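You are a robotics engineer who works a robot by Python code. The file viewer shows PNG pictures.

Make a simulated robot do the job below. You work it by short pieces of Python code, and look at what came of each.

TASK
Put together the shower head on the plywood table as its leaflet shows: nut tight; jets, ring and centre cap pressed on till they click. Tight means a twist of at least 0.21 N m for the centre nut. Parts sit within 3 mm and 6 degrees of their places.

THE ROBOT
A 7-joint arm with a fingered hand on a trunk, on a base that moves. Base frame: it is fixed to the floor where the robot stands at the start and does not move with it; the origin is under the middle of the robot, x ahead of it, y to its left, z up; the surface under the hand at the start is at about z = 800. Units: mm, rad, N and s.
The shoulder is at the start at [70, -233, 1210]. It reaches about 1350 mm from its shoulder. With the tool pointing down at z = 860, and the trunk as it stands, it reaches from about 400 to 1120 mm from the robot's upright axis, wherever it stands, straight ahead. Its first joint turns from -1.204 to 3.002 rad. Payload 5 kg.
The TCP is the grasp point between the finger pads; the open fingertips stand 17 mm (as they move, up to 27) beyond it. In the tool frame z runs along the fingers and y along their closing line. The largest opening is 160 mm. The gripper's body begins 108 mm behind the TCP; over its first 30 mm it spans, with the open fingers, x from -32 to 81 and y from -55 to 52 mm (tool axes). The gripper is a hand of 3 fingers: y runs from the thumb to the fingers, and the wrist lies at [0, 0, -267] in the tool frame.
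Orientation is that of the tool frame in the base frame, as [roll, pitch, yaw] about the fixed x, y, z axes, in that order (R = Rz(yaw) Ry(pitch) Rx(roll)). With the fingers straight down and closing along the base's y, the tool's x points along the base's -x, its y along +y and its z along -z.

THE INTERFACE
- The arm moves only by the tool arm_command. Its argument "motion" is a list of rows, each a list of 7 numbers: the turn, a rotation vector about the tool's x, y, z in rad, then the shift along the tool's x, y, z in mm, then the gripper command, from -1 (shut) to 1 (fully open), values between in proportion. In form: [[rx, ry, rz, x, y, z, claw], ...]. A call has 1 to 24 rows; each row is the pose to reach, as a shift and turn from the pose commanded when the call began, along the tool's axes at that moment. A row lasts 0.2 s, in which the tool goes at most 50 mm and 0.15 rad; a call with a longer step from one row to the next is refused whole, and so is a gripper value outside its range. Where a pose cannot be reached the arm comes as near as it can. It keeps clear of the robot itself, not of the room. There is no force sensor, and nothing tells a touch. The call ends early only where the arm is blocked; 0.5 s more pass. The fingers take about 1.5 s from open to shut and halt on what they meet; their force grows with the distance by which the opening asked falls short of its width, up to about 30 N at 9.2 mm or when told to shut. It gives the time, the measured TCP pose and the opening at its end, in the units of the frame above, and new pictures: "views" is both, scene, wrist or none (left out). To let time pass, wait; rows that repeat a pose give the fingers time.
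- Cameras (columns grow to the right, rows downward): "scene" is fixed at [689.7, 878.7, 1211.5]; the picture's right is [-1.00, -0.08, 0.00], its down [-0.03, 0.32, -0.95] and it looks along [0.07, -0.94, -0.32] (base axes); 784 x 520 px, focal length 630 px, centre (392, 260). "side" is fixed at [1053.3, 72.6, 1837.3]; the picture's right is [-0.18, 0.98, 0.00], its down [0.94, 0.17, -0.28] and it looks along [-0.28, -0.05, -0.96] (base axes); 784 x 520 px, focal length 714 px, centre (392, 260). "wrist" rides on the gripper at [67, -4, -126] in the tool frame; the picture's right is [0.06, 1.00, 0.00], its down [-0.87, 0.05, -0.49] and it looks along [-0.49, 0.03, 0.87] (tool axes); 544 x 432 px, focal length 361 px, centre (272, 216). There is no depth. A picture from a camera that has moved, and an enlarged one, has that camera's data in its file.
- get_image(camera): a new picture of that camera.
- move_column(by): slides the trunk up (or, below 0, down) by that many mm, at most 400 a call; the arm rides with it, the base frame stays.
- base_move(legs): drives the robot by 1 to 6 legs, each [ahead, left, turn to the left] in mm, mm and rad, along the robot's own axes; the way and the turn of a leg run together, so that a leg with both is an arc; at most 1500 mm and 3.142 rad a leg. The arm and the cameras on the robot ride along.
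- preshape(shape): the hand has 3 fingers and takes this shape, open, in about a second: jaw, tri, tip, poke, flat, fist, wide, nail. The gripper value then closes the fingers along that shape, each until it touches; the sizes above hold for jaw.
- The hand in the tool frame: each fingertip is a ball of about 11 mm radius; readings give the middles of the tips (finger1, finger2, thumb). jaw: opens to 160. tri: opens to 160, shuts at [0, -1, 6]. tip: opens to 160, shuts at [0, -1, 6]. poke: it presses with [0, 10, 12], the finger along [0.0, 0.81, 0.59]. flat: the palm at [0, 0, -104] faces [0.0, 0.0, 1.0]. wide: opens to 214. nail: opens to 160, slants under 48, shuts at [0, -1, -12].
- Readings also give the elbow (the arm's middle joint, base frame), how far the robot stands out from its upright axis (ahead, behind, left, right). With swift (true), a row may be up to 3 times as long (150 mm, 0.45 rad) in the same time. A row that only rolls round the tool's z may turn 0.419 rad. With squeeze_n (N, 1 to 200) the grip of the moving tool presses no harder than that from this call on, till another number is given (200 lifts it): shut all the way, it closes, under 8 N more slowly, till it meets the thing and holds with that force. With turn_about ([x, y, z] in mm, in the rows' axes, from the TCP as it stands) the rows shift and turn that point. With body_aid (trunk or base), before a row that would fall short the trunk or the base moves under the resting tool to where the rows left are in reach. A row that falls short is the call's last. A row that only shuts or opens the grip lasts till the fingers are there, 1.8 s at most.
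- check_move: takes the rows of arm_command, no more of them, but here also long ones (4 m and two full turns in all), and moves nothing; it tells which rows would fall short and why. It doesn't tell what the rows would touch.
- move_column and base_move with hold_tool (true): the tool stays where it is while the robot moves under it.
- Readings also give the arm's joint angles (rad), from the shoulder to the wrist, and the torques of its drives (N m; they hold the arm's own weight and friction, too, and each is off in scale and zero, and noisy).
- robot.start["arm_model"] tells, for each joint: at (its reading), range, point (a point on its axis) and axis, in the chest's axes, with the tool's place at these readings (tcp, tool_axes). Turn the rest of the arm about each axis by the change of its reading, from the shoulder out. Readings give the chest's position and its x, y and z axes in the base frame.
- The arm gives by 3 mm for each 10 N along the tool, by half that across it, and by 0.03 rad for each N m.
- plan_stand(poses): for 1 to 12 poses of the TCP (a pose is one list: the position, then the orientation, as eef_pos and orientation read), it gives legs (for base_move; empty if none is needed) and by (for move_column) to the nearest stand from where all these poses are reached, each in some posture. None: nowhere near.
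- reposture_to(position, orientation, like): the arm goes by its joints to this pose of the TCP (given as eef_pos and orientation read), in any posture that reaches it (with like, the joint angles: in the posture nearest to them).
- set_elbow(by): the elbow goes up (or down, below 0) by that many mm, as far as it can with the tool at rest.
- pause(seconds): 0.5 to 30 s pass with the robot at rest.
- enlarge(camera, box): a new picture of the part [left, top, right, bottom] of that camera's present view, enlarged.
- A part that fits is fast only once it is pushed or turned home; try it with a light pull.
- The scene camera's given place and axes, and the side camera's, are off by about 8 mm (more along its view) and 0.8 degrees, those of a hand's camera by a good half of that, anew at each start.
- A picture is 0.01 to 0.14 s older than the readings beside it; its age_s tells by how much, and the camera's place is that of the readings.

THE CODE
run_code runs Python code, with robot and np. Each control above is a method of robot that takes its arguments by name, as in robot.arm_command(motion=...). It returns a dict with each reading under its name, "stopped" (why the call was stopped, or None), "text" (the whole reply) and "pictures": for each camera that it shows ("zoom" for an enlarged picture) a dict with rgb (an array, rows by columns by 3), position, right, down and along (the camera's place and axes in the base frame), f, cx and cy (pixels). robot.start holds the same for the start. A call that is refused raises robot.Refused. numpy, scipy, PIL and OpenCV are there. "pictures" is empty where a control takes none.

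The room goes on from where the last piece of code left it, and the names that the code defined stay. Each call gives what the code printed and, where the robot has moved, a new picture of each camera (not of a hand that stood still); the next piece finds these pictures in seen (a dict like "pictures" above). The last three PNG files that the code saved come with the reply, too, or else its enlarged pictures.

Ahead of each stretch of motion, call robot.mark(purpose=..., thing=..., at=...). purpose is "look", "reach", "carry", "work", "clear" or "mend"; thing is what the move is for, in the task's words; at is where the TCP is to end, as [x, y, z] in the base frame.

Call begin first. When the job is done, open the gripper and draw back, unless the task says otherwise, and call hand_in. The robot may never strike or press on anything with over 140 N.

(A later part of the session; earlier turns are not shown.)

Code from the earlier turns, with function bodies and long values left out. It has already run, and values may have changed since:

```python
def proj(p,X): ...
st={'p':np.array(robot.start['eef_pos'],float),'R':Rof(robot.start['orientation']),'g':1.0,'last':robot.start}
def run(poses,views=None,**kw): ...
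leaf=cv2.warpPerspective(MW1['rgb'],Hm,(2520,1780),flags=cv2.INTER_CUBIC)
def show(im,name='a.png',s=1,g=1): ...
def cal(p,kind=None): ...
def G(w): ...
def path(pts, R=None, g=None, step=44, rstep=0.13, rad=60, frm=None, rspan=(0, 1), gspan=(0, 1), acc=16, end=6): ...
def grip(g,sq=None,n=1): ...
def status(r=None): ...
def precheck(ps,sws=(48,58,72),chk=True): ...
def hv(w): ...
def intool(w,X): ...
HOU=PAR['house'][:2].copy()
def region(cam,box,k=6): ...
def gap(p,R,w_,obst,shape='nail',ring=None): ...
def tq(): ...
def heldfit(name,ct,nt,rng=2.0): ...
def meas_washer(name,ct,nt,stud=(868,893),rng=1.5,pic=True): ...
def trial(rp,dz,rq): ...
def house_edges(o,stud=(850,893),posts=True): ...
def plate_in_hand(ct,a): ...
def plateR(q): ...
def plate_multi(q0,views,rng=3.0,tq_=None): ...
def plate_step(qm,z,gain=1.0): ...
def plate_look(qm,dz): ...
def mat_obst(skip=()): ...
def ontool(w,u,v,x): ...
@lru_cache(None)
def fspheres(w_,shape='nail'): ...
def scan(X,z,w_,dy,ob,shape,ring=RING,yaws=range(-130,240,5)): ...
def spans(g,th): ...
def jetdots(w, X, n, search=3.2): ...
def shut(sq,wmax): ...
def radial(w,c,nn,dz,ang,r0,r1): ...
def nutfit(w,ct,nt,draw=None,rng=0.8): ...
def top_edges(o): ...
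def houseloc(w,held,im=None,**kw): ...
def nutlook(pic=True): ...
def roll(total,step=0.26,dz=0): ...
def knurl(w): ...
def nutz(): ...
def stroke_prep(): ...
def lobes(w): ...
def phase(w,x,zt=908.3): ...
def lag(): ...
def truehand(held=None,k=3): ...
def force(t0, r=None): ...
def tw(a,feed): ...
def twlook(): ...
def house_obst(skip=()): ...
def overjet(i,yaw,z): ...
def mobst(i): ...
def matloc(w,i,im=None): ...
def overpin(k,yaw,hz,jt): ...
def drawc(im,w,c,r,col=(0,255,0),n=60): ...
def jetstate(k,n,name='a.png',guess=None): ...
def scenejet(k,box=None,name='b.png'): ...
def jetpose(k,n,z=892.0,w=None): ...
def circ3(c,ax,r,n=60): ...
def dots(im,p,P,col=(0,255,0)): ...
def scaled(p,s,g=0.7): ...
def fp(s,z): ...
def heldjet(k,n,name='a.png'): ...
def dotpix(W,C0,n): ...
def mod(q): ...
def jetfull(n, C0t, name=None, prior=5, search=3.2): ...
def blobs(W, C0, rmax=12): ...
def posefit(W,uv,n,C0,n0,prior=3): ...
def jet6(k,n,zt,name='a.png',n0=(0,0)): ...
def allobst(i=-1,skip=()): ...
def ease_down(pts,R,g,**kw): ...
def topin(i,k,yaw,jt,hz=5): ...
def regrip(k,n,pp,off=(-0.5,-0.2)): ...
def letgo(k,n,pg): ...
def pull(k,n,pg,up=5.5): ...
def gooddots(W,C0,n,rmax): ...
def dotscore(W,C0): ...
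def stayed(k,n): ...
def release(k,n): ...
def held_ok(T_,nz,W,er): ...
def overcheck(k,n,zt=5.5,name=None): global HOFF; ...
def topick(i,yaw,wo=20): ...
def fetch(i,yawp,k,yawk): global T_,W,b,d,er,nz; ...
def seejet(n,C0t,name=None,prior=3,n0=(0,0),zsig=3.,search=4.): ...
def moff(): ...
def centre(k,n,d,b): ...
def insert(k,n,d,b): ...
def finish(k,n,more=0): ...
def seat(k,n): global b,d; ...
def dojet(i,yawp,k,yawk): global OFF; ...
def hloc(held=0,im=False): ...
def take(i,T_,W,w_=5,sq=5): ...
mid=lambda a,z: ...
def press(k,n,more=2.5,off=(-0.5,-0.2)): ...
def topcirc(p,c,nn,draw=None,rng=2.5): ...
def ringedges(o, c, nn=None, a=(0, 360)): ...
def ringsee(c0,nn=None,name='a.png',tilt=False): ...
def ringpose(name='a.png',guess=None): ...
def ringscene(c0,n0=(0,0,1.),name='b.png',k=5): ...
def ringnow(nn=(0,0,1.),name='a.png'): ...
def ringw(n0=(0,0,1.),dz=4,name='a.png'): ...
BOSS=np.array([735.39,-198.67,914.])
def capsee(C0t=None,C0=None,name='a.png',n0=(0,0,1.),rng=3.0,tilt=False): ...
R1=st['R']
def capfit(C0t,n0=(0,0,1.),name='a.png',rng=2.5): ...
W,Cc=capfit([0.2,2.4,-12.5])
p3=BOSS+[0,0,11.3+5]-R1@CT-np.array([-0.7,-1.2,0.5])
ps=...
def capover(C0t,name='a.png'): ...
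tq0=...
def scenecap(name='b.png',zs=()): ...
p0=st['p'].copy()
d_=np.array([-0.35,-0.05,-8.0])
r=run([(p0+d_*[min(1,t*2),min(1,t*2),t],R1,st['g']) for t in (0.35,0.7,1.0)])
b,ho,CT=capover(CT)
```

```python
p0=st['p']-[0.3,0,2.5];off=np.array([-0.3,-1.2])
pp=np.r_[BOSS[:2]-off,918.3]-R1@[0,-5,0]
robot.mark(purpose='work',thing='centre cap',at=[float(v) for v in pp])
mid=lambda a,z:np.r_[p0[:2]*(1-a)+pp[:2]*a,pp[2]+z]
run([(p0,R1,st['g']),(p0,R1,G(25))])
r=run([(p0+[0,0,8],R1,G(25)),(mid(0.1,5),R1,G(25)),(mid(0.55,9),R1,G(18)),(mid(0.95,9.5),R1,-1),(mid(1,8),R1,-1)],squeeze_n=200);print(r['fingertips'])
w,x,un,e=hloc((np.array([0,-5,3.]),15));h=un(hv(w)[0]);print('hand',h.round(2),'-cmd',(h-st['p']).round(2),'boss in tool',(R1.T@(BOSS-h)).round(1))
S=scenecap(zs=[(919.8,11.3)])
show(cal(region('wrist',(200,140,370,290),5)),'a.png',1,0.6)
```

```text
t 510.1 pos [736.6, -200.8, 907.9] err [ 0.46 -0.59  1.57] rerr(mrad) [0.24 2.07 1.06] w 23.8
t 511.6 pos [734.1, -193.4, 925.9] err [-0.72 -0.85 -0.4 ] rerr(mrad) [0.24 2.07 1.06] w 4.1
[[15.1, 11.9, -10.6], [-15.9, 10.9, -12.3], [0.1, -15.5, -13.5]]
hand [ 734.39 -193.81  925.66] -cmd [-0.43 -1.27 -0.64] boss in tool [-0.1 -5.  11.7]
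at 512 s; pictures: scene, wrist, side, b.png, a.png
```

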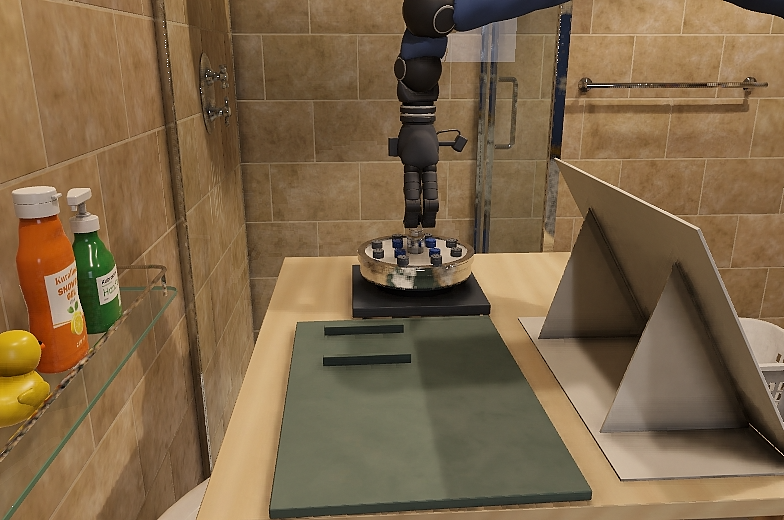

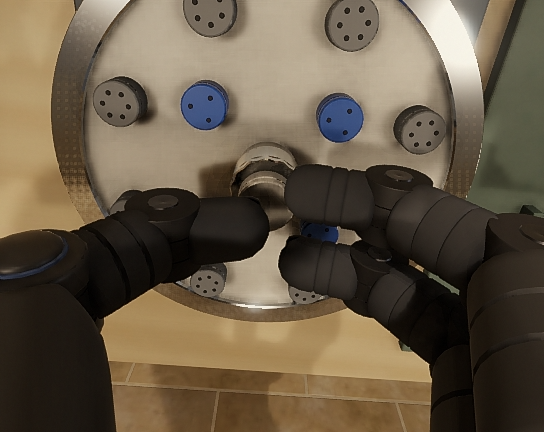

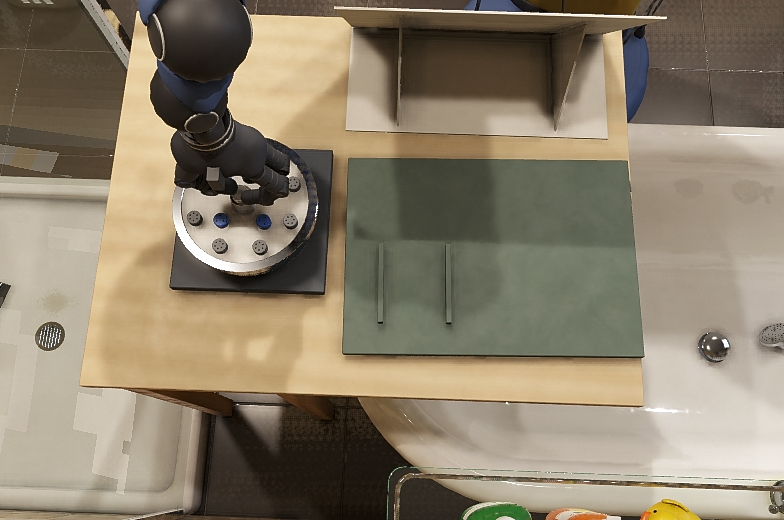

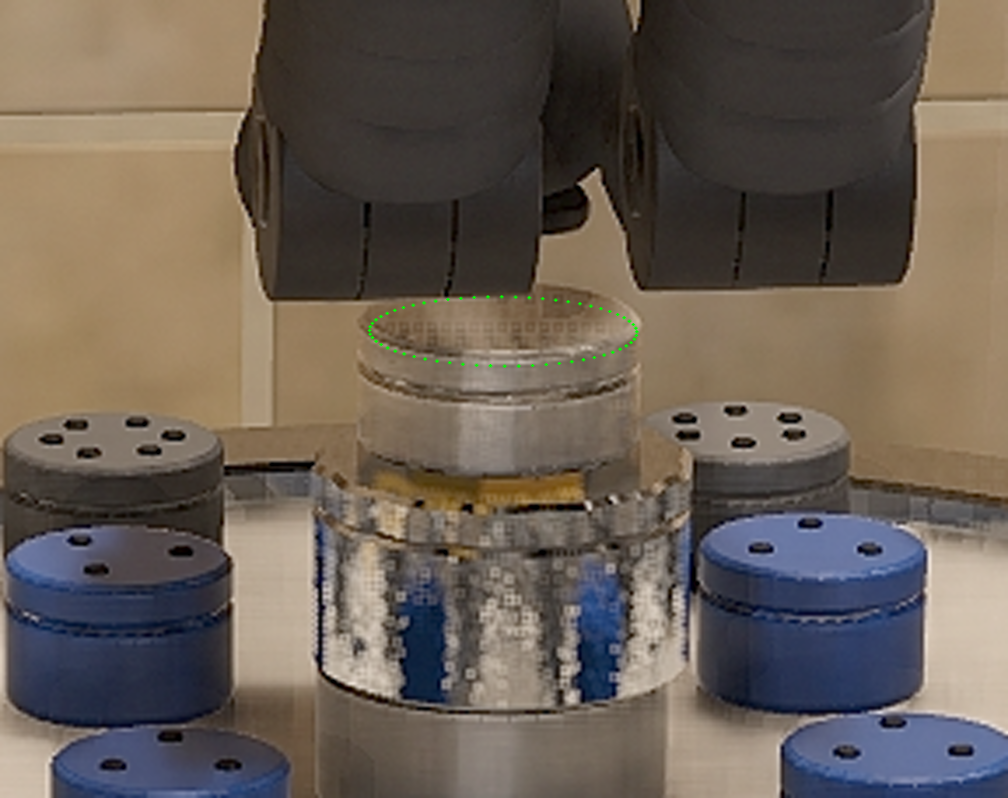

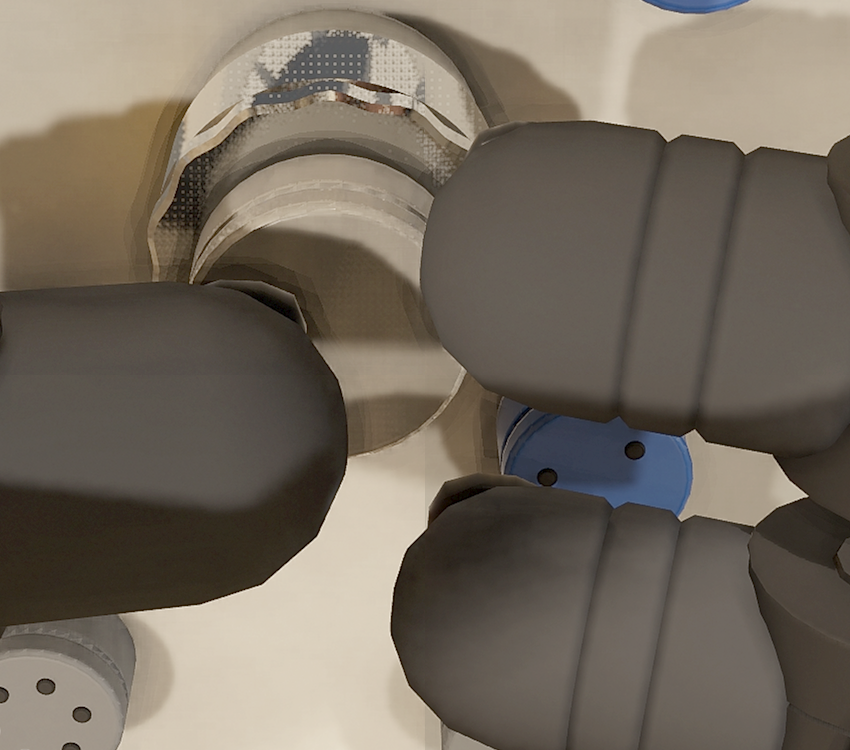

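```python
pp2=pp+R1@[0,1.5,0]
robot.mark(purpose='work',thing='centre cap',at=[float(v) for v in pp2])
t0=tq();r=run([(pp2+[0,0,z],R1,-1) for z in (4.0,0,-3.5,-7,-10)]);print(r['fingertips'],'F',force(t0).round(1))
w,x,un,e=hloc((np.array([0,-5,3.]),15));h=un(hv(w)[0]);print('hand',h.round(2),'-cmd',(h-st['p']).round(2),'boss in tool',(R1.T@(BOSS-h)).round(1))
S=scenecap(zs=[(919.8,11.3)])
show(cal(region('wrist',(200,140,370,290),5)),'a.png',1,0.6)
```

```text
t 513.1 pos [734.1, -191.7, 915.0] err [-0.46 -0.63  6.7 ] rerr(mrad) [-2.84 -4.56  1.05] w 0.0
[[15.3, 3.1, -14.1], [-15.8, 3.3, -14.3], [0.0, -5.9, -15.9]] F [-1.4 -0.4 10. ]
hand [ 734.21 -192.36  913.83] -cmd [-0.36 -1.29  5.53] boss in tool [-0.1 -6.4 -0.2]
at 513 s; pictures: scene, wrist, side, b.png, a.png
```

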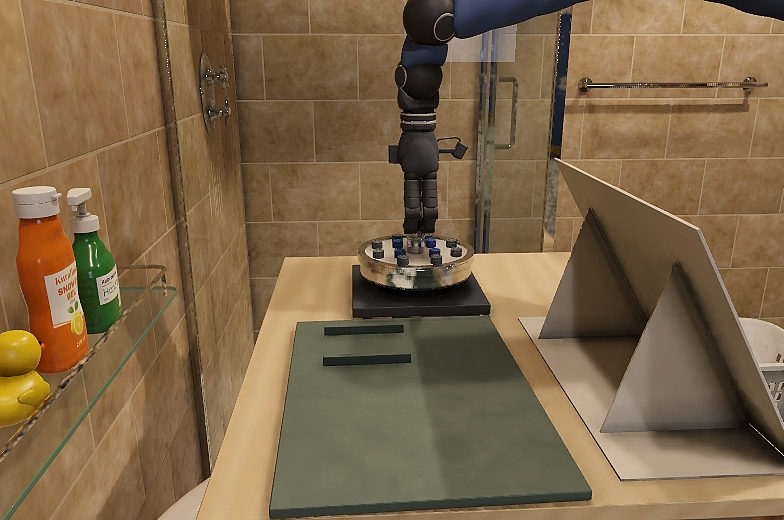

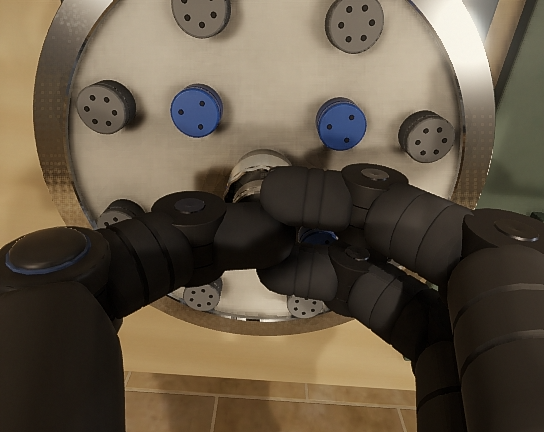

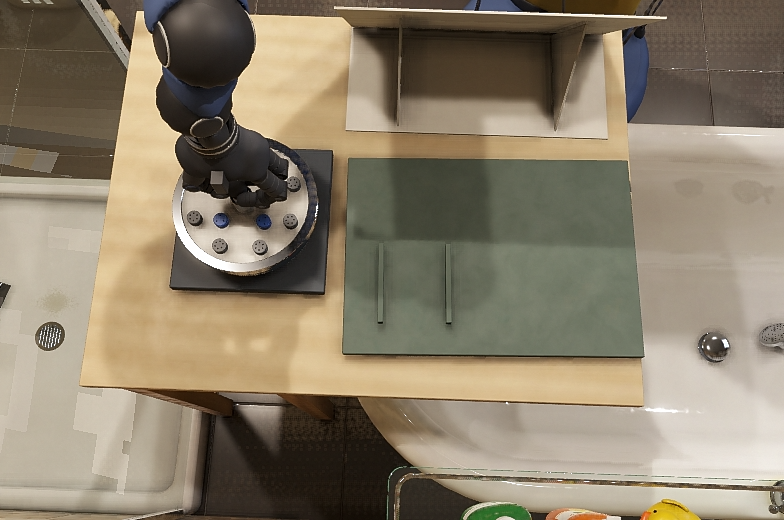

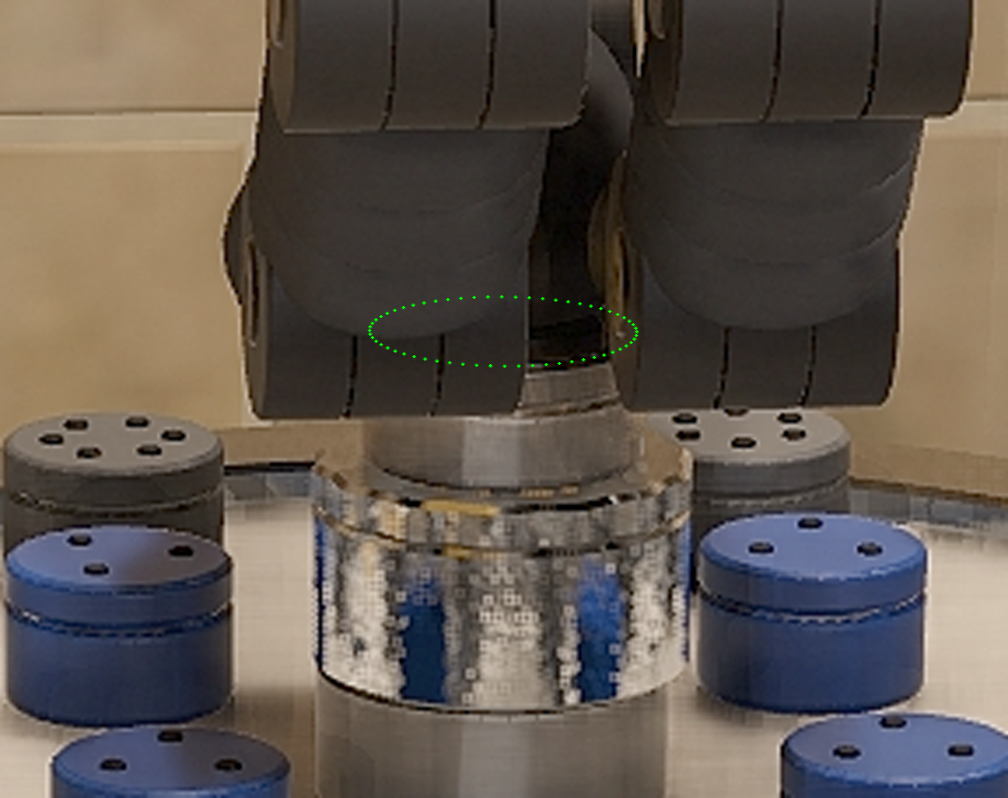

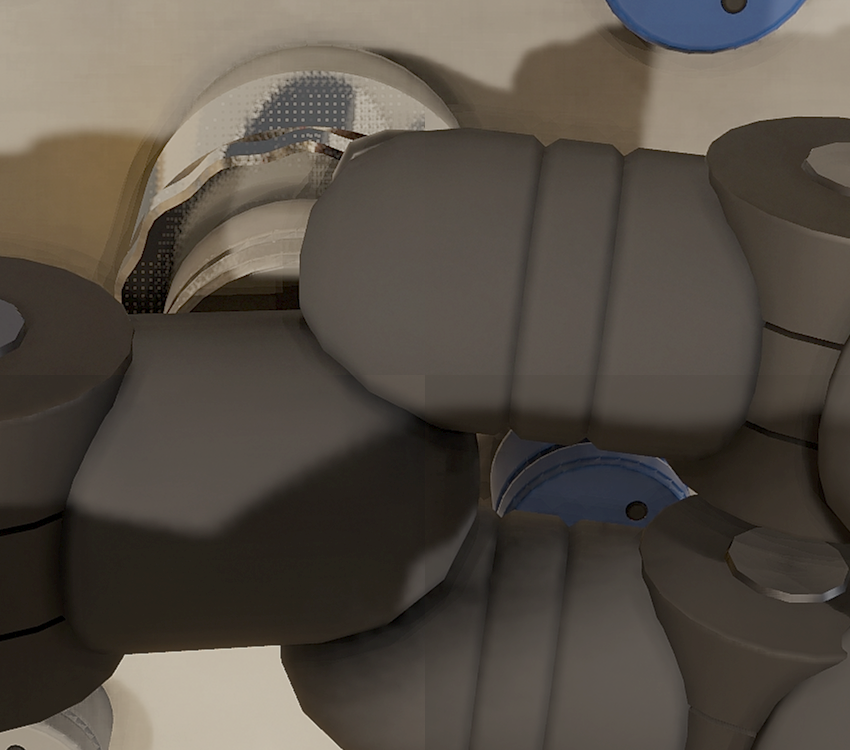

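```python
pg=np.r_[BOSS[:2]-np.array([-0.1,-1.3]),907.2]-R1@[0,2.4,0]
mid=lambda a,z:np.r_[pp2[:2]*(1-a)+pg[:2]*a,z]
robot.mark(purpose='work',thing='centre cap',at=[float(v) for v in pg])
r=run([(mid(0,916),R1,-1),(mid(0.05,922),R1,G(8)),(mid(0.5,923.5),R1,G(22)),(mid(1,921),R1,G(27)),(mid(1,913),R1,G(27)),(pg,R1,G(27))]);print(r['fingertips'])
b,ho,CT=capover([0,2.4,-12.0]);S=scenecap(zs=[(908.5,12)])
```

```text
t 514.7 pos [735.4, -202.3, 909.1] err [-0.51 -2.57  1.9 ] rerr(mrad) [-1.22 -2.25  2.06] w 24.6
[[14.9, 23.5, -11.1], [-15.7, 23.9, -10.7], [0.1, -25.0, -12.2]]
fit 0.025 200 cap in tool [ -0.94   3.02 -11.89]
house fit 0.021 260 cap foot - boss top [ 0.07  0.04 -6.06] hand-cmd [-0.84 -2.08  0.16]
at 515 s; pictures: scene, wrist, side, a.png, b.png
```

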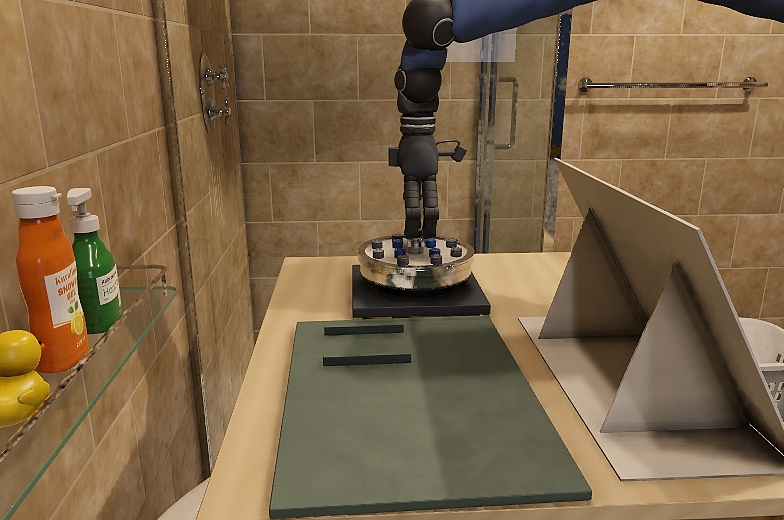

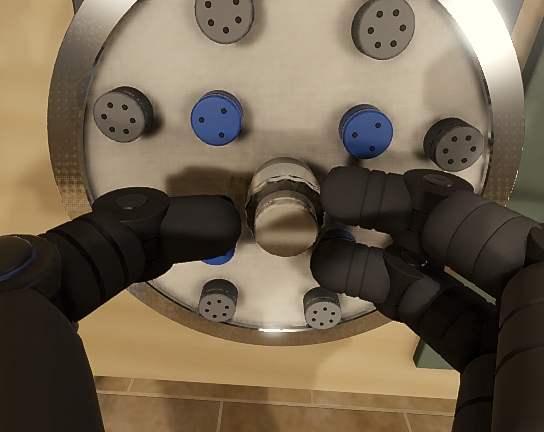

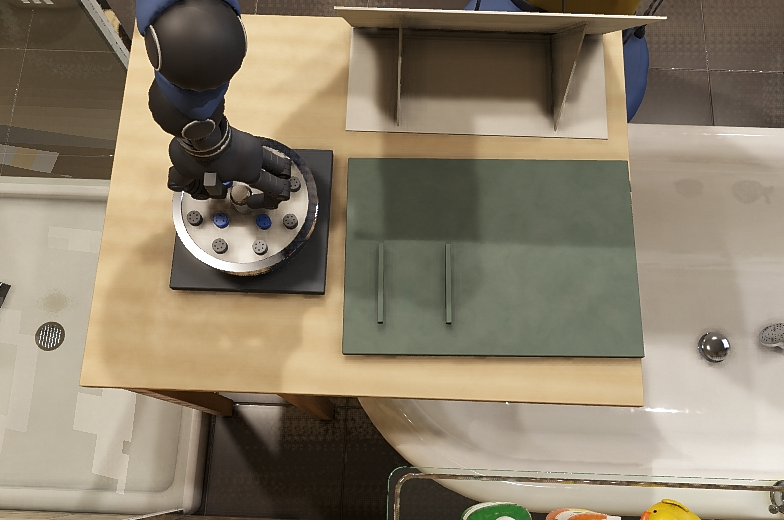

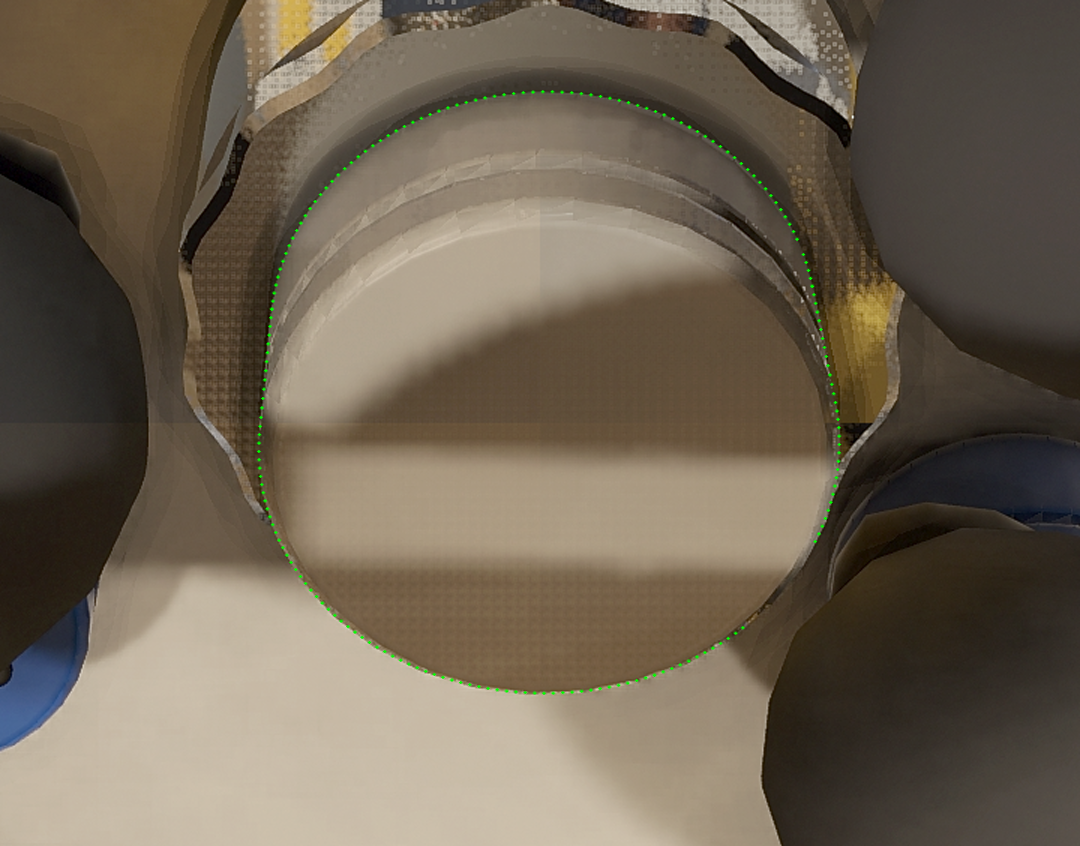

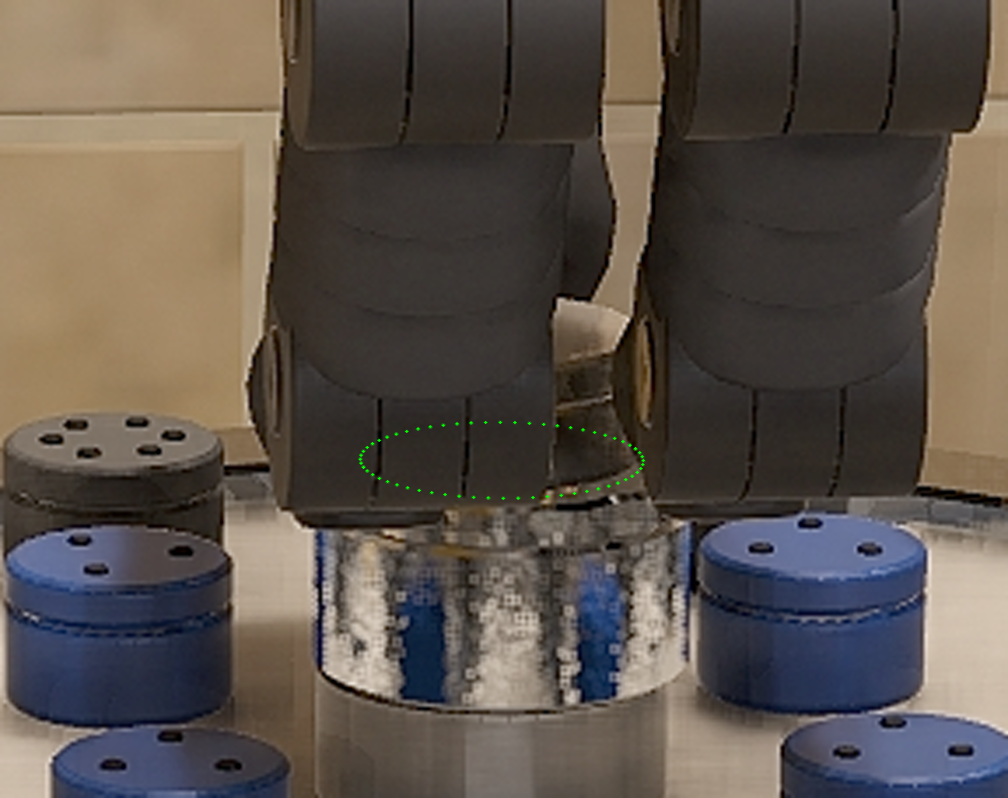

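```python
pg=st['p']+np.array([0.7,0.6,0])
robot.mark(purpose='work',thing='centre cap',at=[float(v) for v in pg+[0,0,5]])
r=run([(pg,R1,G(23))]);r=grip(G(10),6);print(r['fingertips']);t0=tq()
b,ho,CT=capover([0,2.4,-12.0],name='b.png')
r=run([(pg+[0,0,2.7],R1,G(10)),(pg+[0,0,5],R1,G(10))]);print(r['fingertips'],'F',force(t0).round(1))
b,ho,CT=capover([0,2.4,-10.0]);S=scenecap(name='c.png',zs=[(908.5,12)])
```

```text
t 515.3 pos [736.0, -199.4, 908.7] err [-0.61 -0.27  1.5 ] rerr(mrad) [-1.22 -2.25  2.06] w 23.2
t 516.3 pos [736.0, -199.4, 908.4] err [-0.61 -0.27  1.2 ] rerr(mrad) [-1.22 -2.25  2.06] w 15.3
[[14.7, 16.3, -13.1], [-15.3, 16.7, -12.0], [0.1, -20.0, -14.9]]
fit 0.017 89 cap in tool [ -0.02   1.88 -12.16]
house fit 0.024 251 cap foot - boss top [ 0.27  0.01 -6.43] hand-cmd [-0.65 -1.4  -0.48]
t 517.1 pos [735.6, -200.0, 912.7] err [-1.01 -0.87  0.5 ] rerr(mrad) [-1.22 -2.25  2.06] w 12.9
[[15.2, 15.6, -10.9], [-14.6, 15.7, -11.1], [1.2, -19.6, -14.1]] F [-0.5  1.9 -2.1]
fit 0.021 90 cap in tool [ 0.43  1.65 -7.99]
house fit 0.015 247 cap foot - boss top [ 0.22  0.03 -6.48] hand-cmd [-0.27 -1.07 -1.36]
at 517 s; pictures: scene, wrist, side, b.png, a.png, c.png
```

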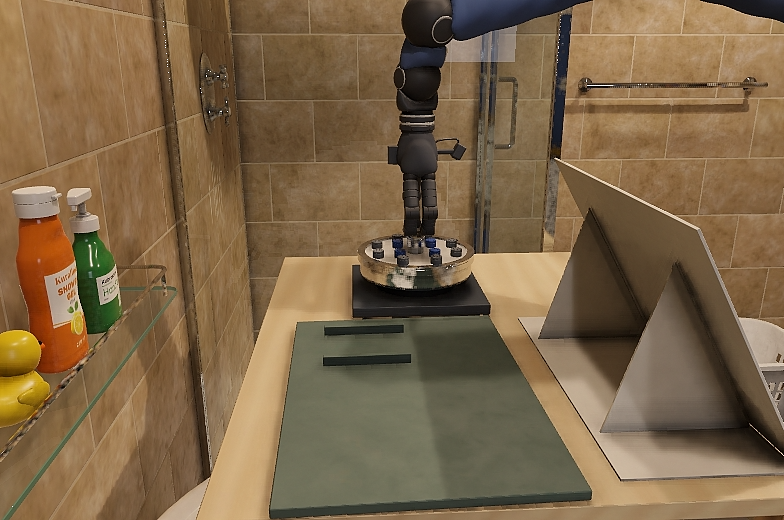

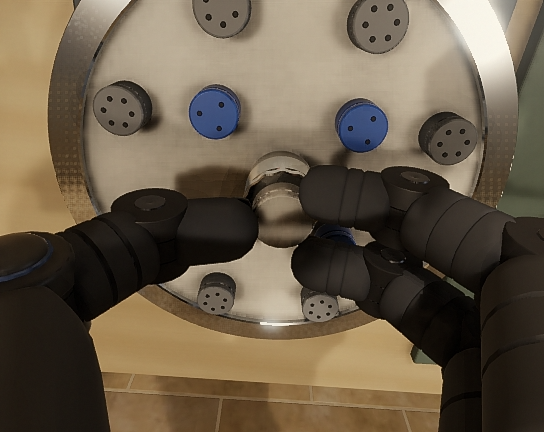

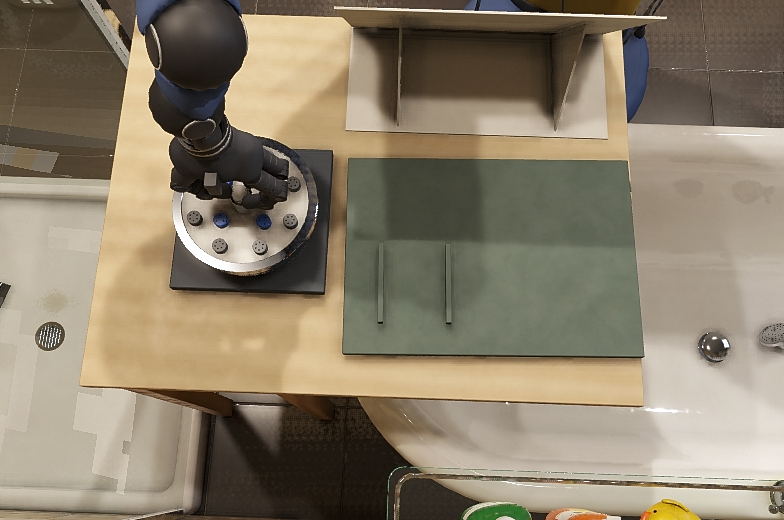

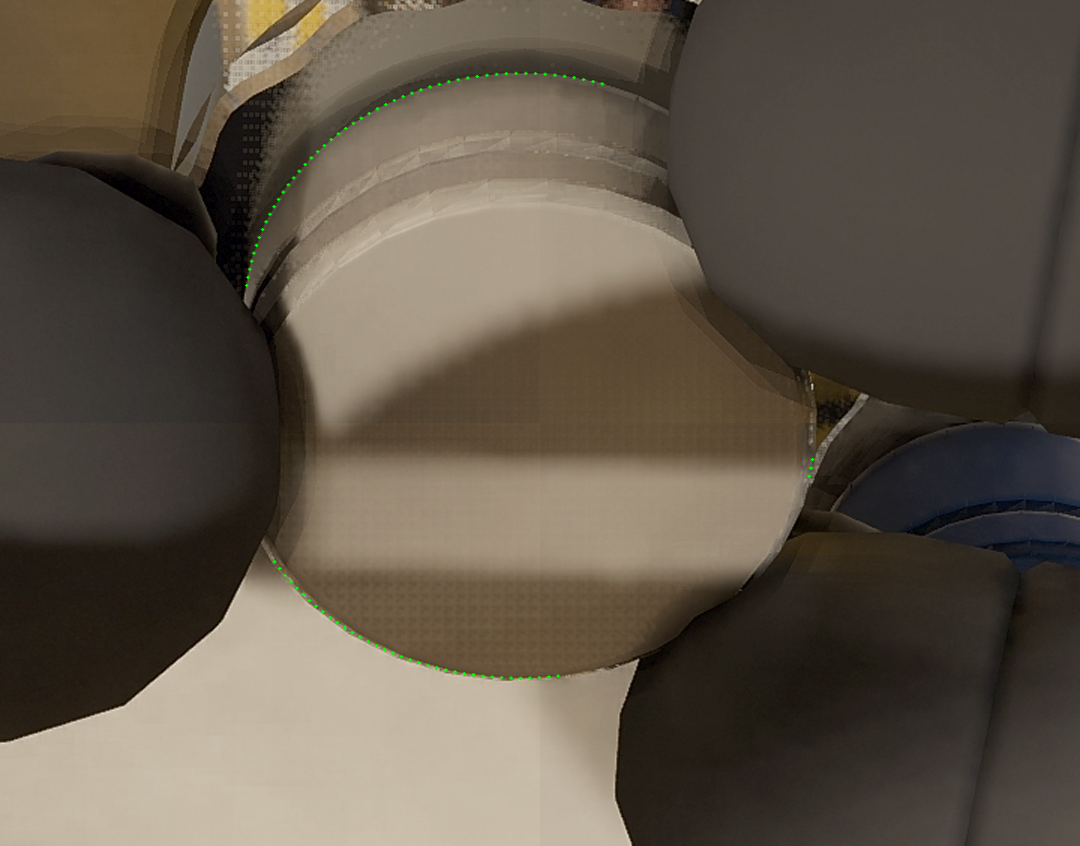

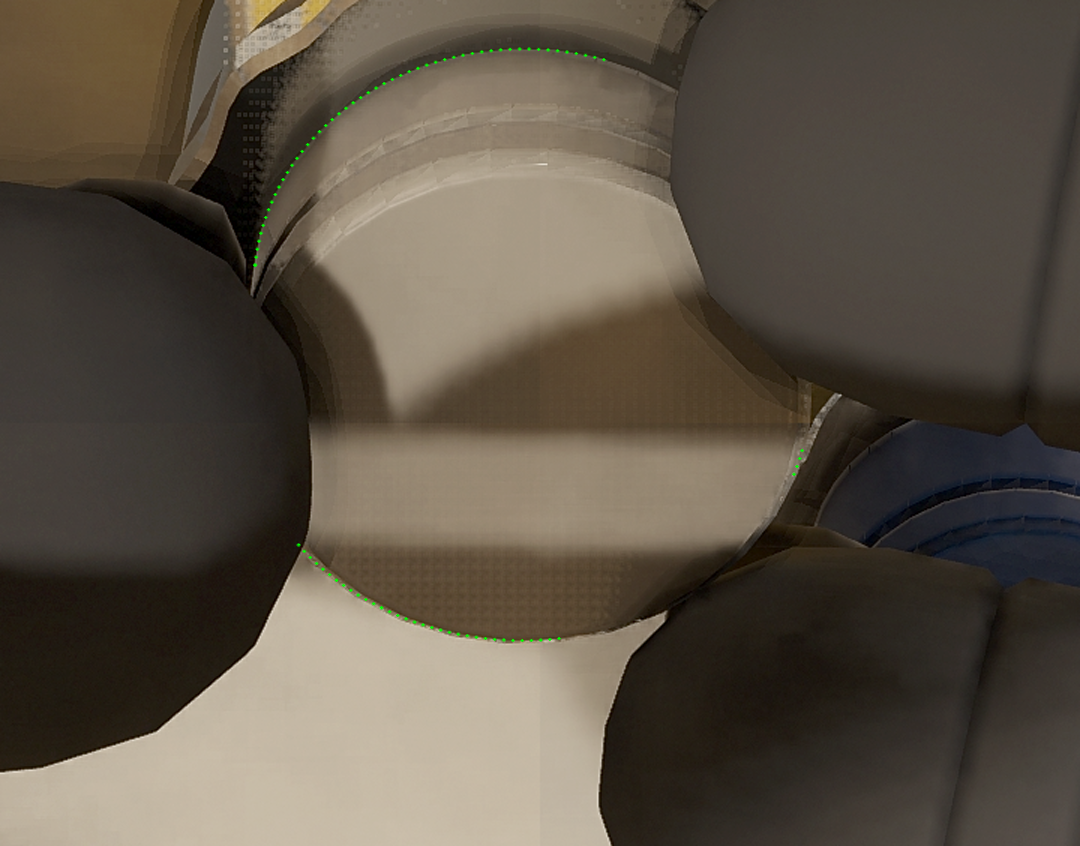

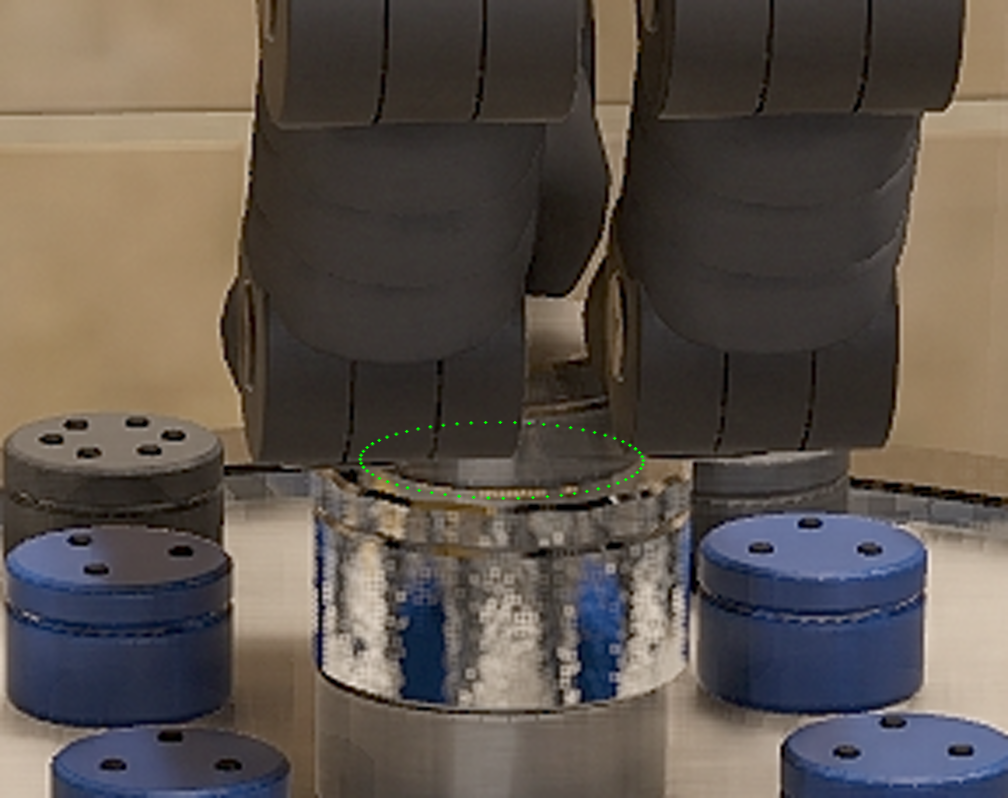

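```python
p0=st['p'].copy();pe=np.array([690.,-170.,1040.])
ps=[(p0,R1,G(26))]+path([np.r_[p0[:2],975],pe],R1,1.0,rad=40,acc=12,gspan=(0.33,0.95),frm=(p0,R1,G(26)))
for p,R,g in ps: print(p.round(0),round((g+1)*80),end=' ')
if precheck(ps):
    robot.mark(purpose='clear',thing='shower head',at=[float(v) for v in pe])
    r=run(ps,squeeze_n=200);status()
s0=cal(robot.get_image(camera='scene')['pictures']['scene'],'scene')
uv=proj(s0,circ3(np.r_[HOU,885],np.array([0,0,1.]),120))
S=cal(region('scene',(uv[:,0].min(),uv[:,1].min()-16,uv[:,0].max(),uv[:,1].max()+25),6));show(S,'a.png',1300/S['rgb'].shape[1],0.7)
w0=cal(robot.get_image(camera='wrist')['pictures']['wrist'],'wrist');uv=proj(w0,circ3(np.r_[HOU,885],np.array([0,0,1.]),115))
Wf=cal(region('wrist',(uv[:,0].min(),uv[:,1].min(),uv[:,0].max(),uv[:,1].max()),4));show(Wf,'b.png',1,0.8)
show(leaf,'c.png') if isinstance(leaf,np.ndarray) else print(type(leaf))
```

```text
[ 737. -199.  912.] 26 [ 737. -199.  923.] 26 [ 736. -199.  943.] 26 [ 731. -196.  973.] 47 [ 715. -186. 1004.] 101 [ 701. -177. 1024.] 140 [ 693. -172. 1036.] 160 [ 690. -170. 1040.] 160 8 rows; min clear glass/board [[160.0, 131.0], [137.0, 131.0], [115.0, 131.0]] every row is in reach
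t 520.0 pos [690.2, -171.8, 1041.9] err [ 0.2 -1.8  1.9] rerr(mrad) [-0.87 -4.22  2.06] w 135.8
swivel 62 elbow [280.5, -319.7, 1466.0] clear glass 158 board 131 q [2.176, 0.583, -2.171, 1.581, -1.328, 0.483, 0.487]
at 520 s; pictures: scene, wrist, side, a.png, b.png
```

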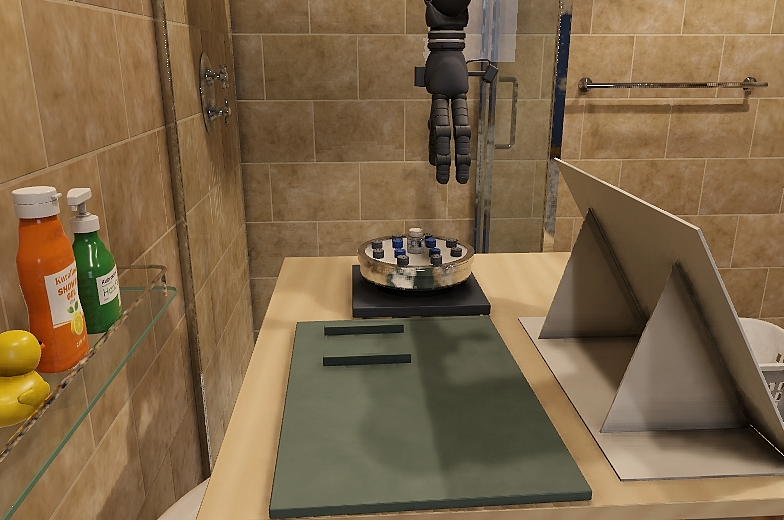

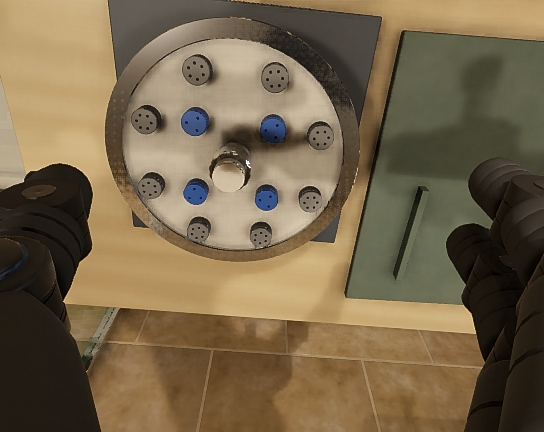

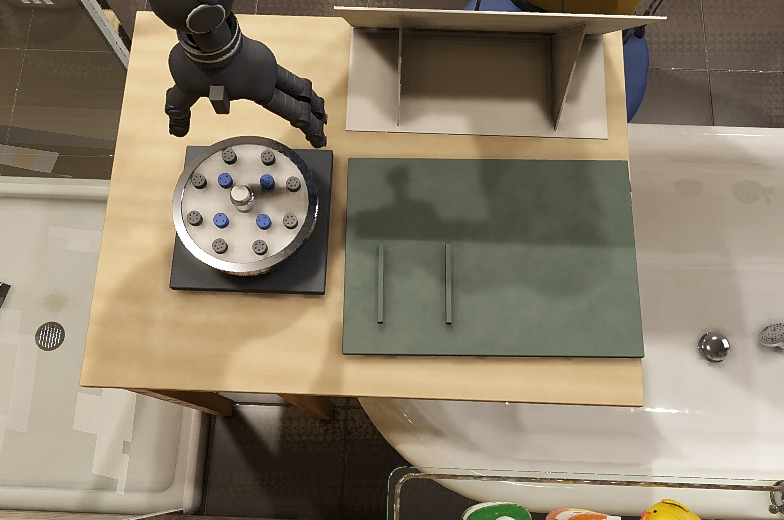

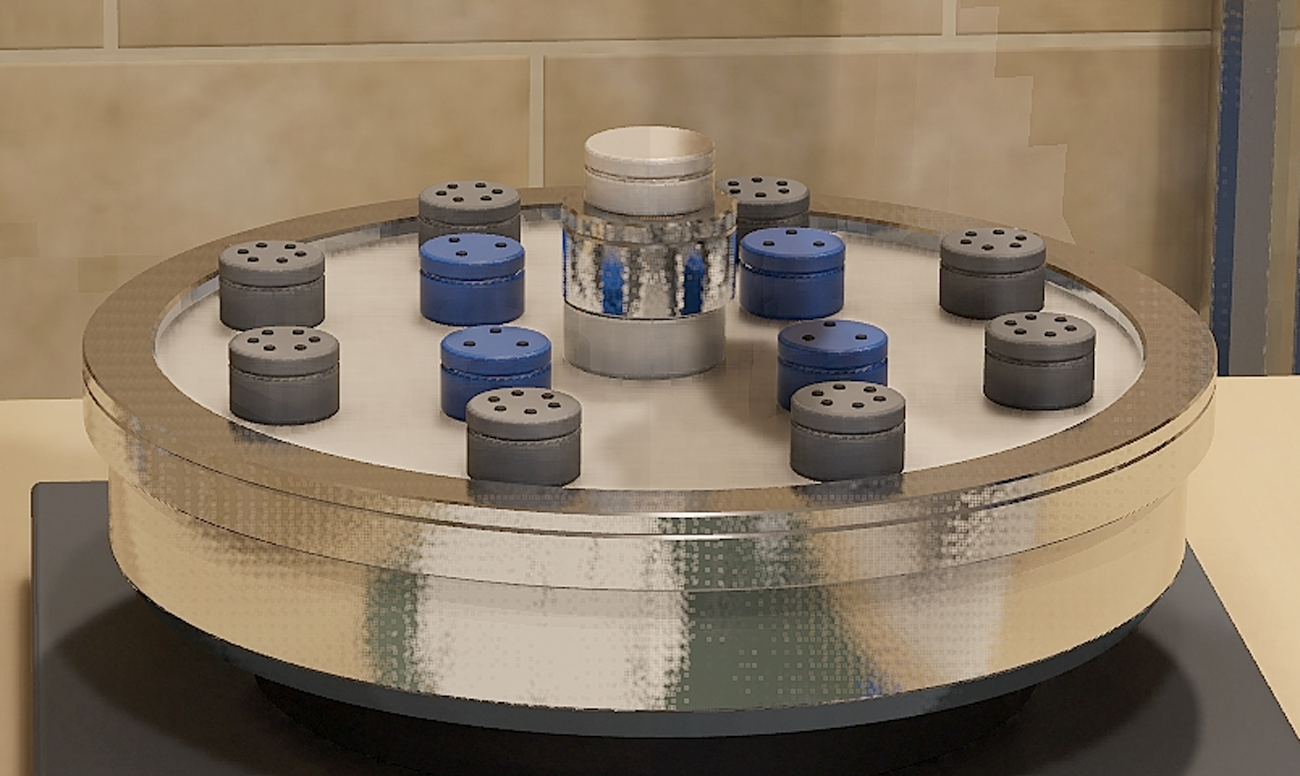

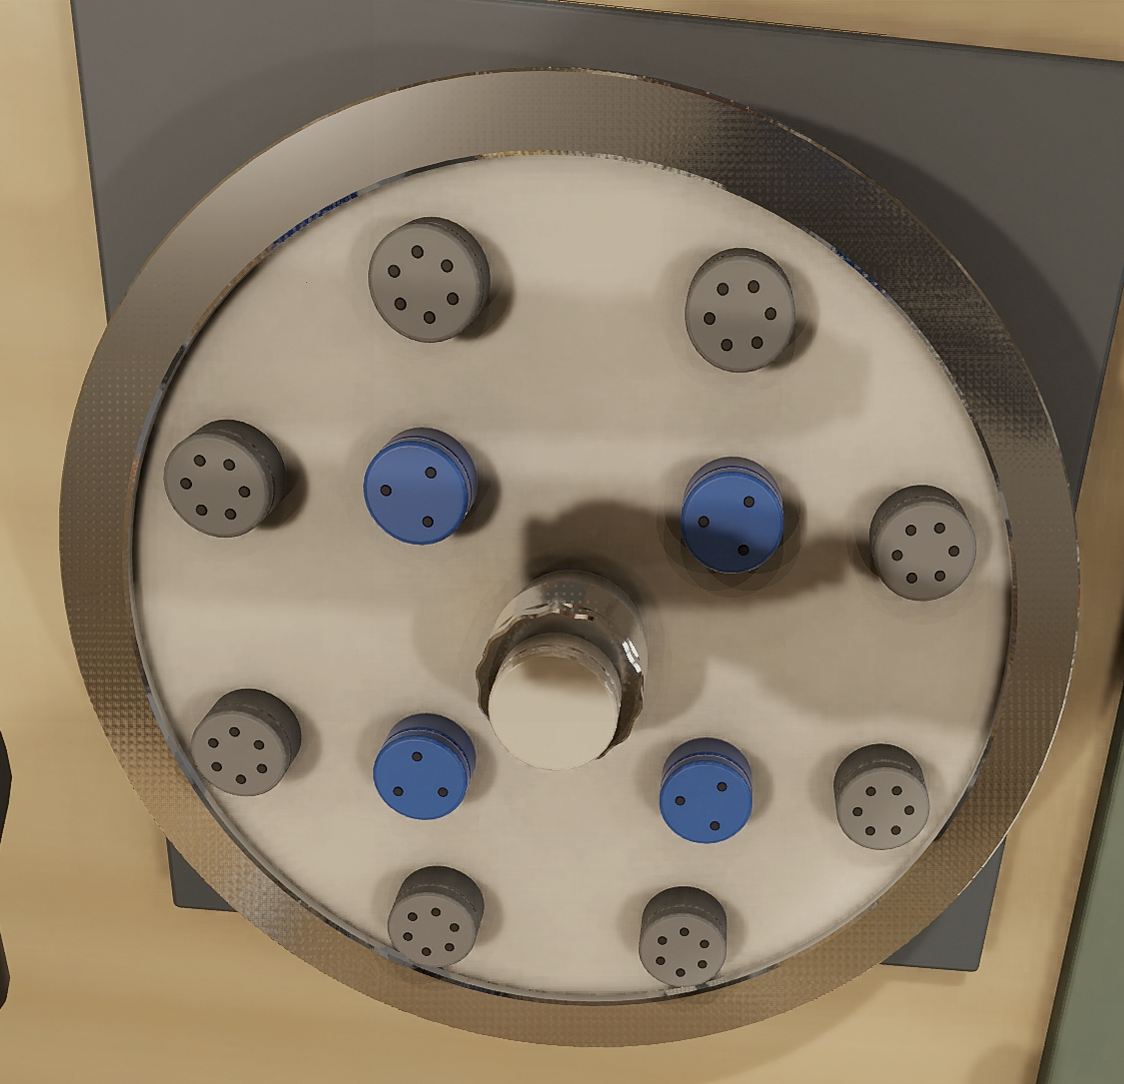

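```python
print(type(leaf),getattr(leaf,'shape',None))
show(np.asarray(leaf),'leaf_final.png',min(1,1400/np.asarray(leaf).shape[1]))
S=scenecap(name='cap_final.png')
c,nn=ringscene(np.r_[HOU,883.5],(0,0,1.),name='ring_final.png')
```

```text
<class 'numpy.ndarray'> (1780, 2520, 3)
scene fit 0.148 [ 735.16 -195.69  884.22] normal mrad [-0.3  2.7]
at 520 s; pictures: leaf_final.png, cap_final.png, ring_final.png
```

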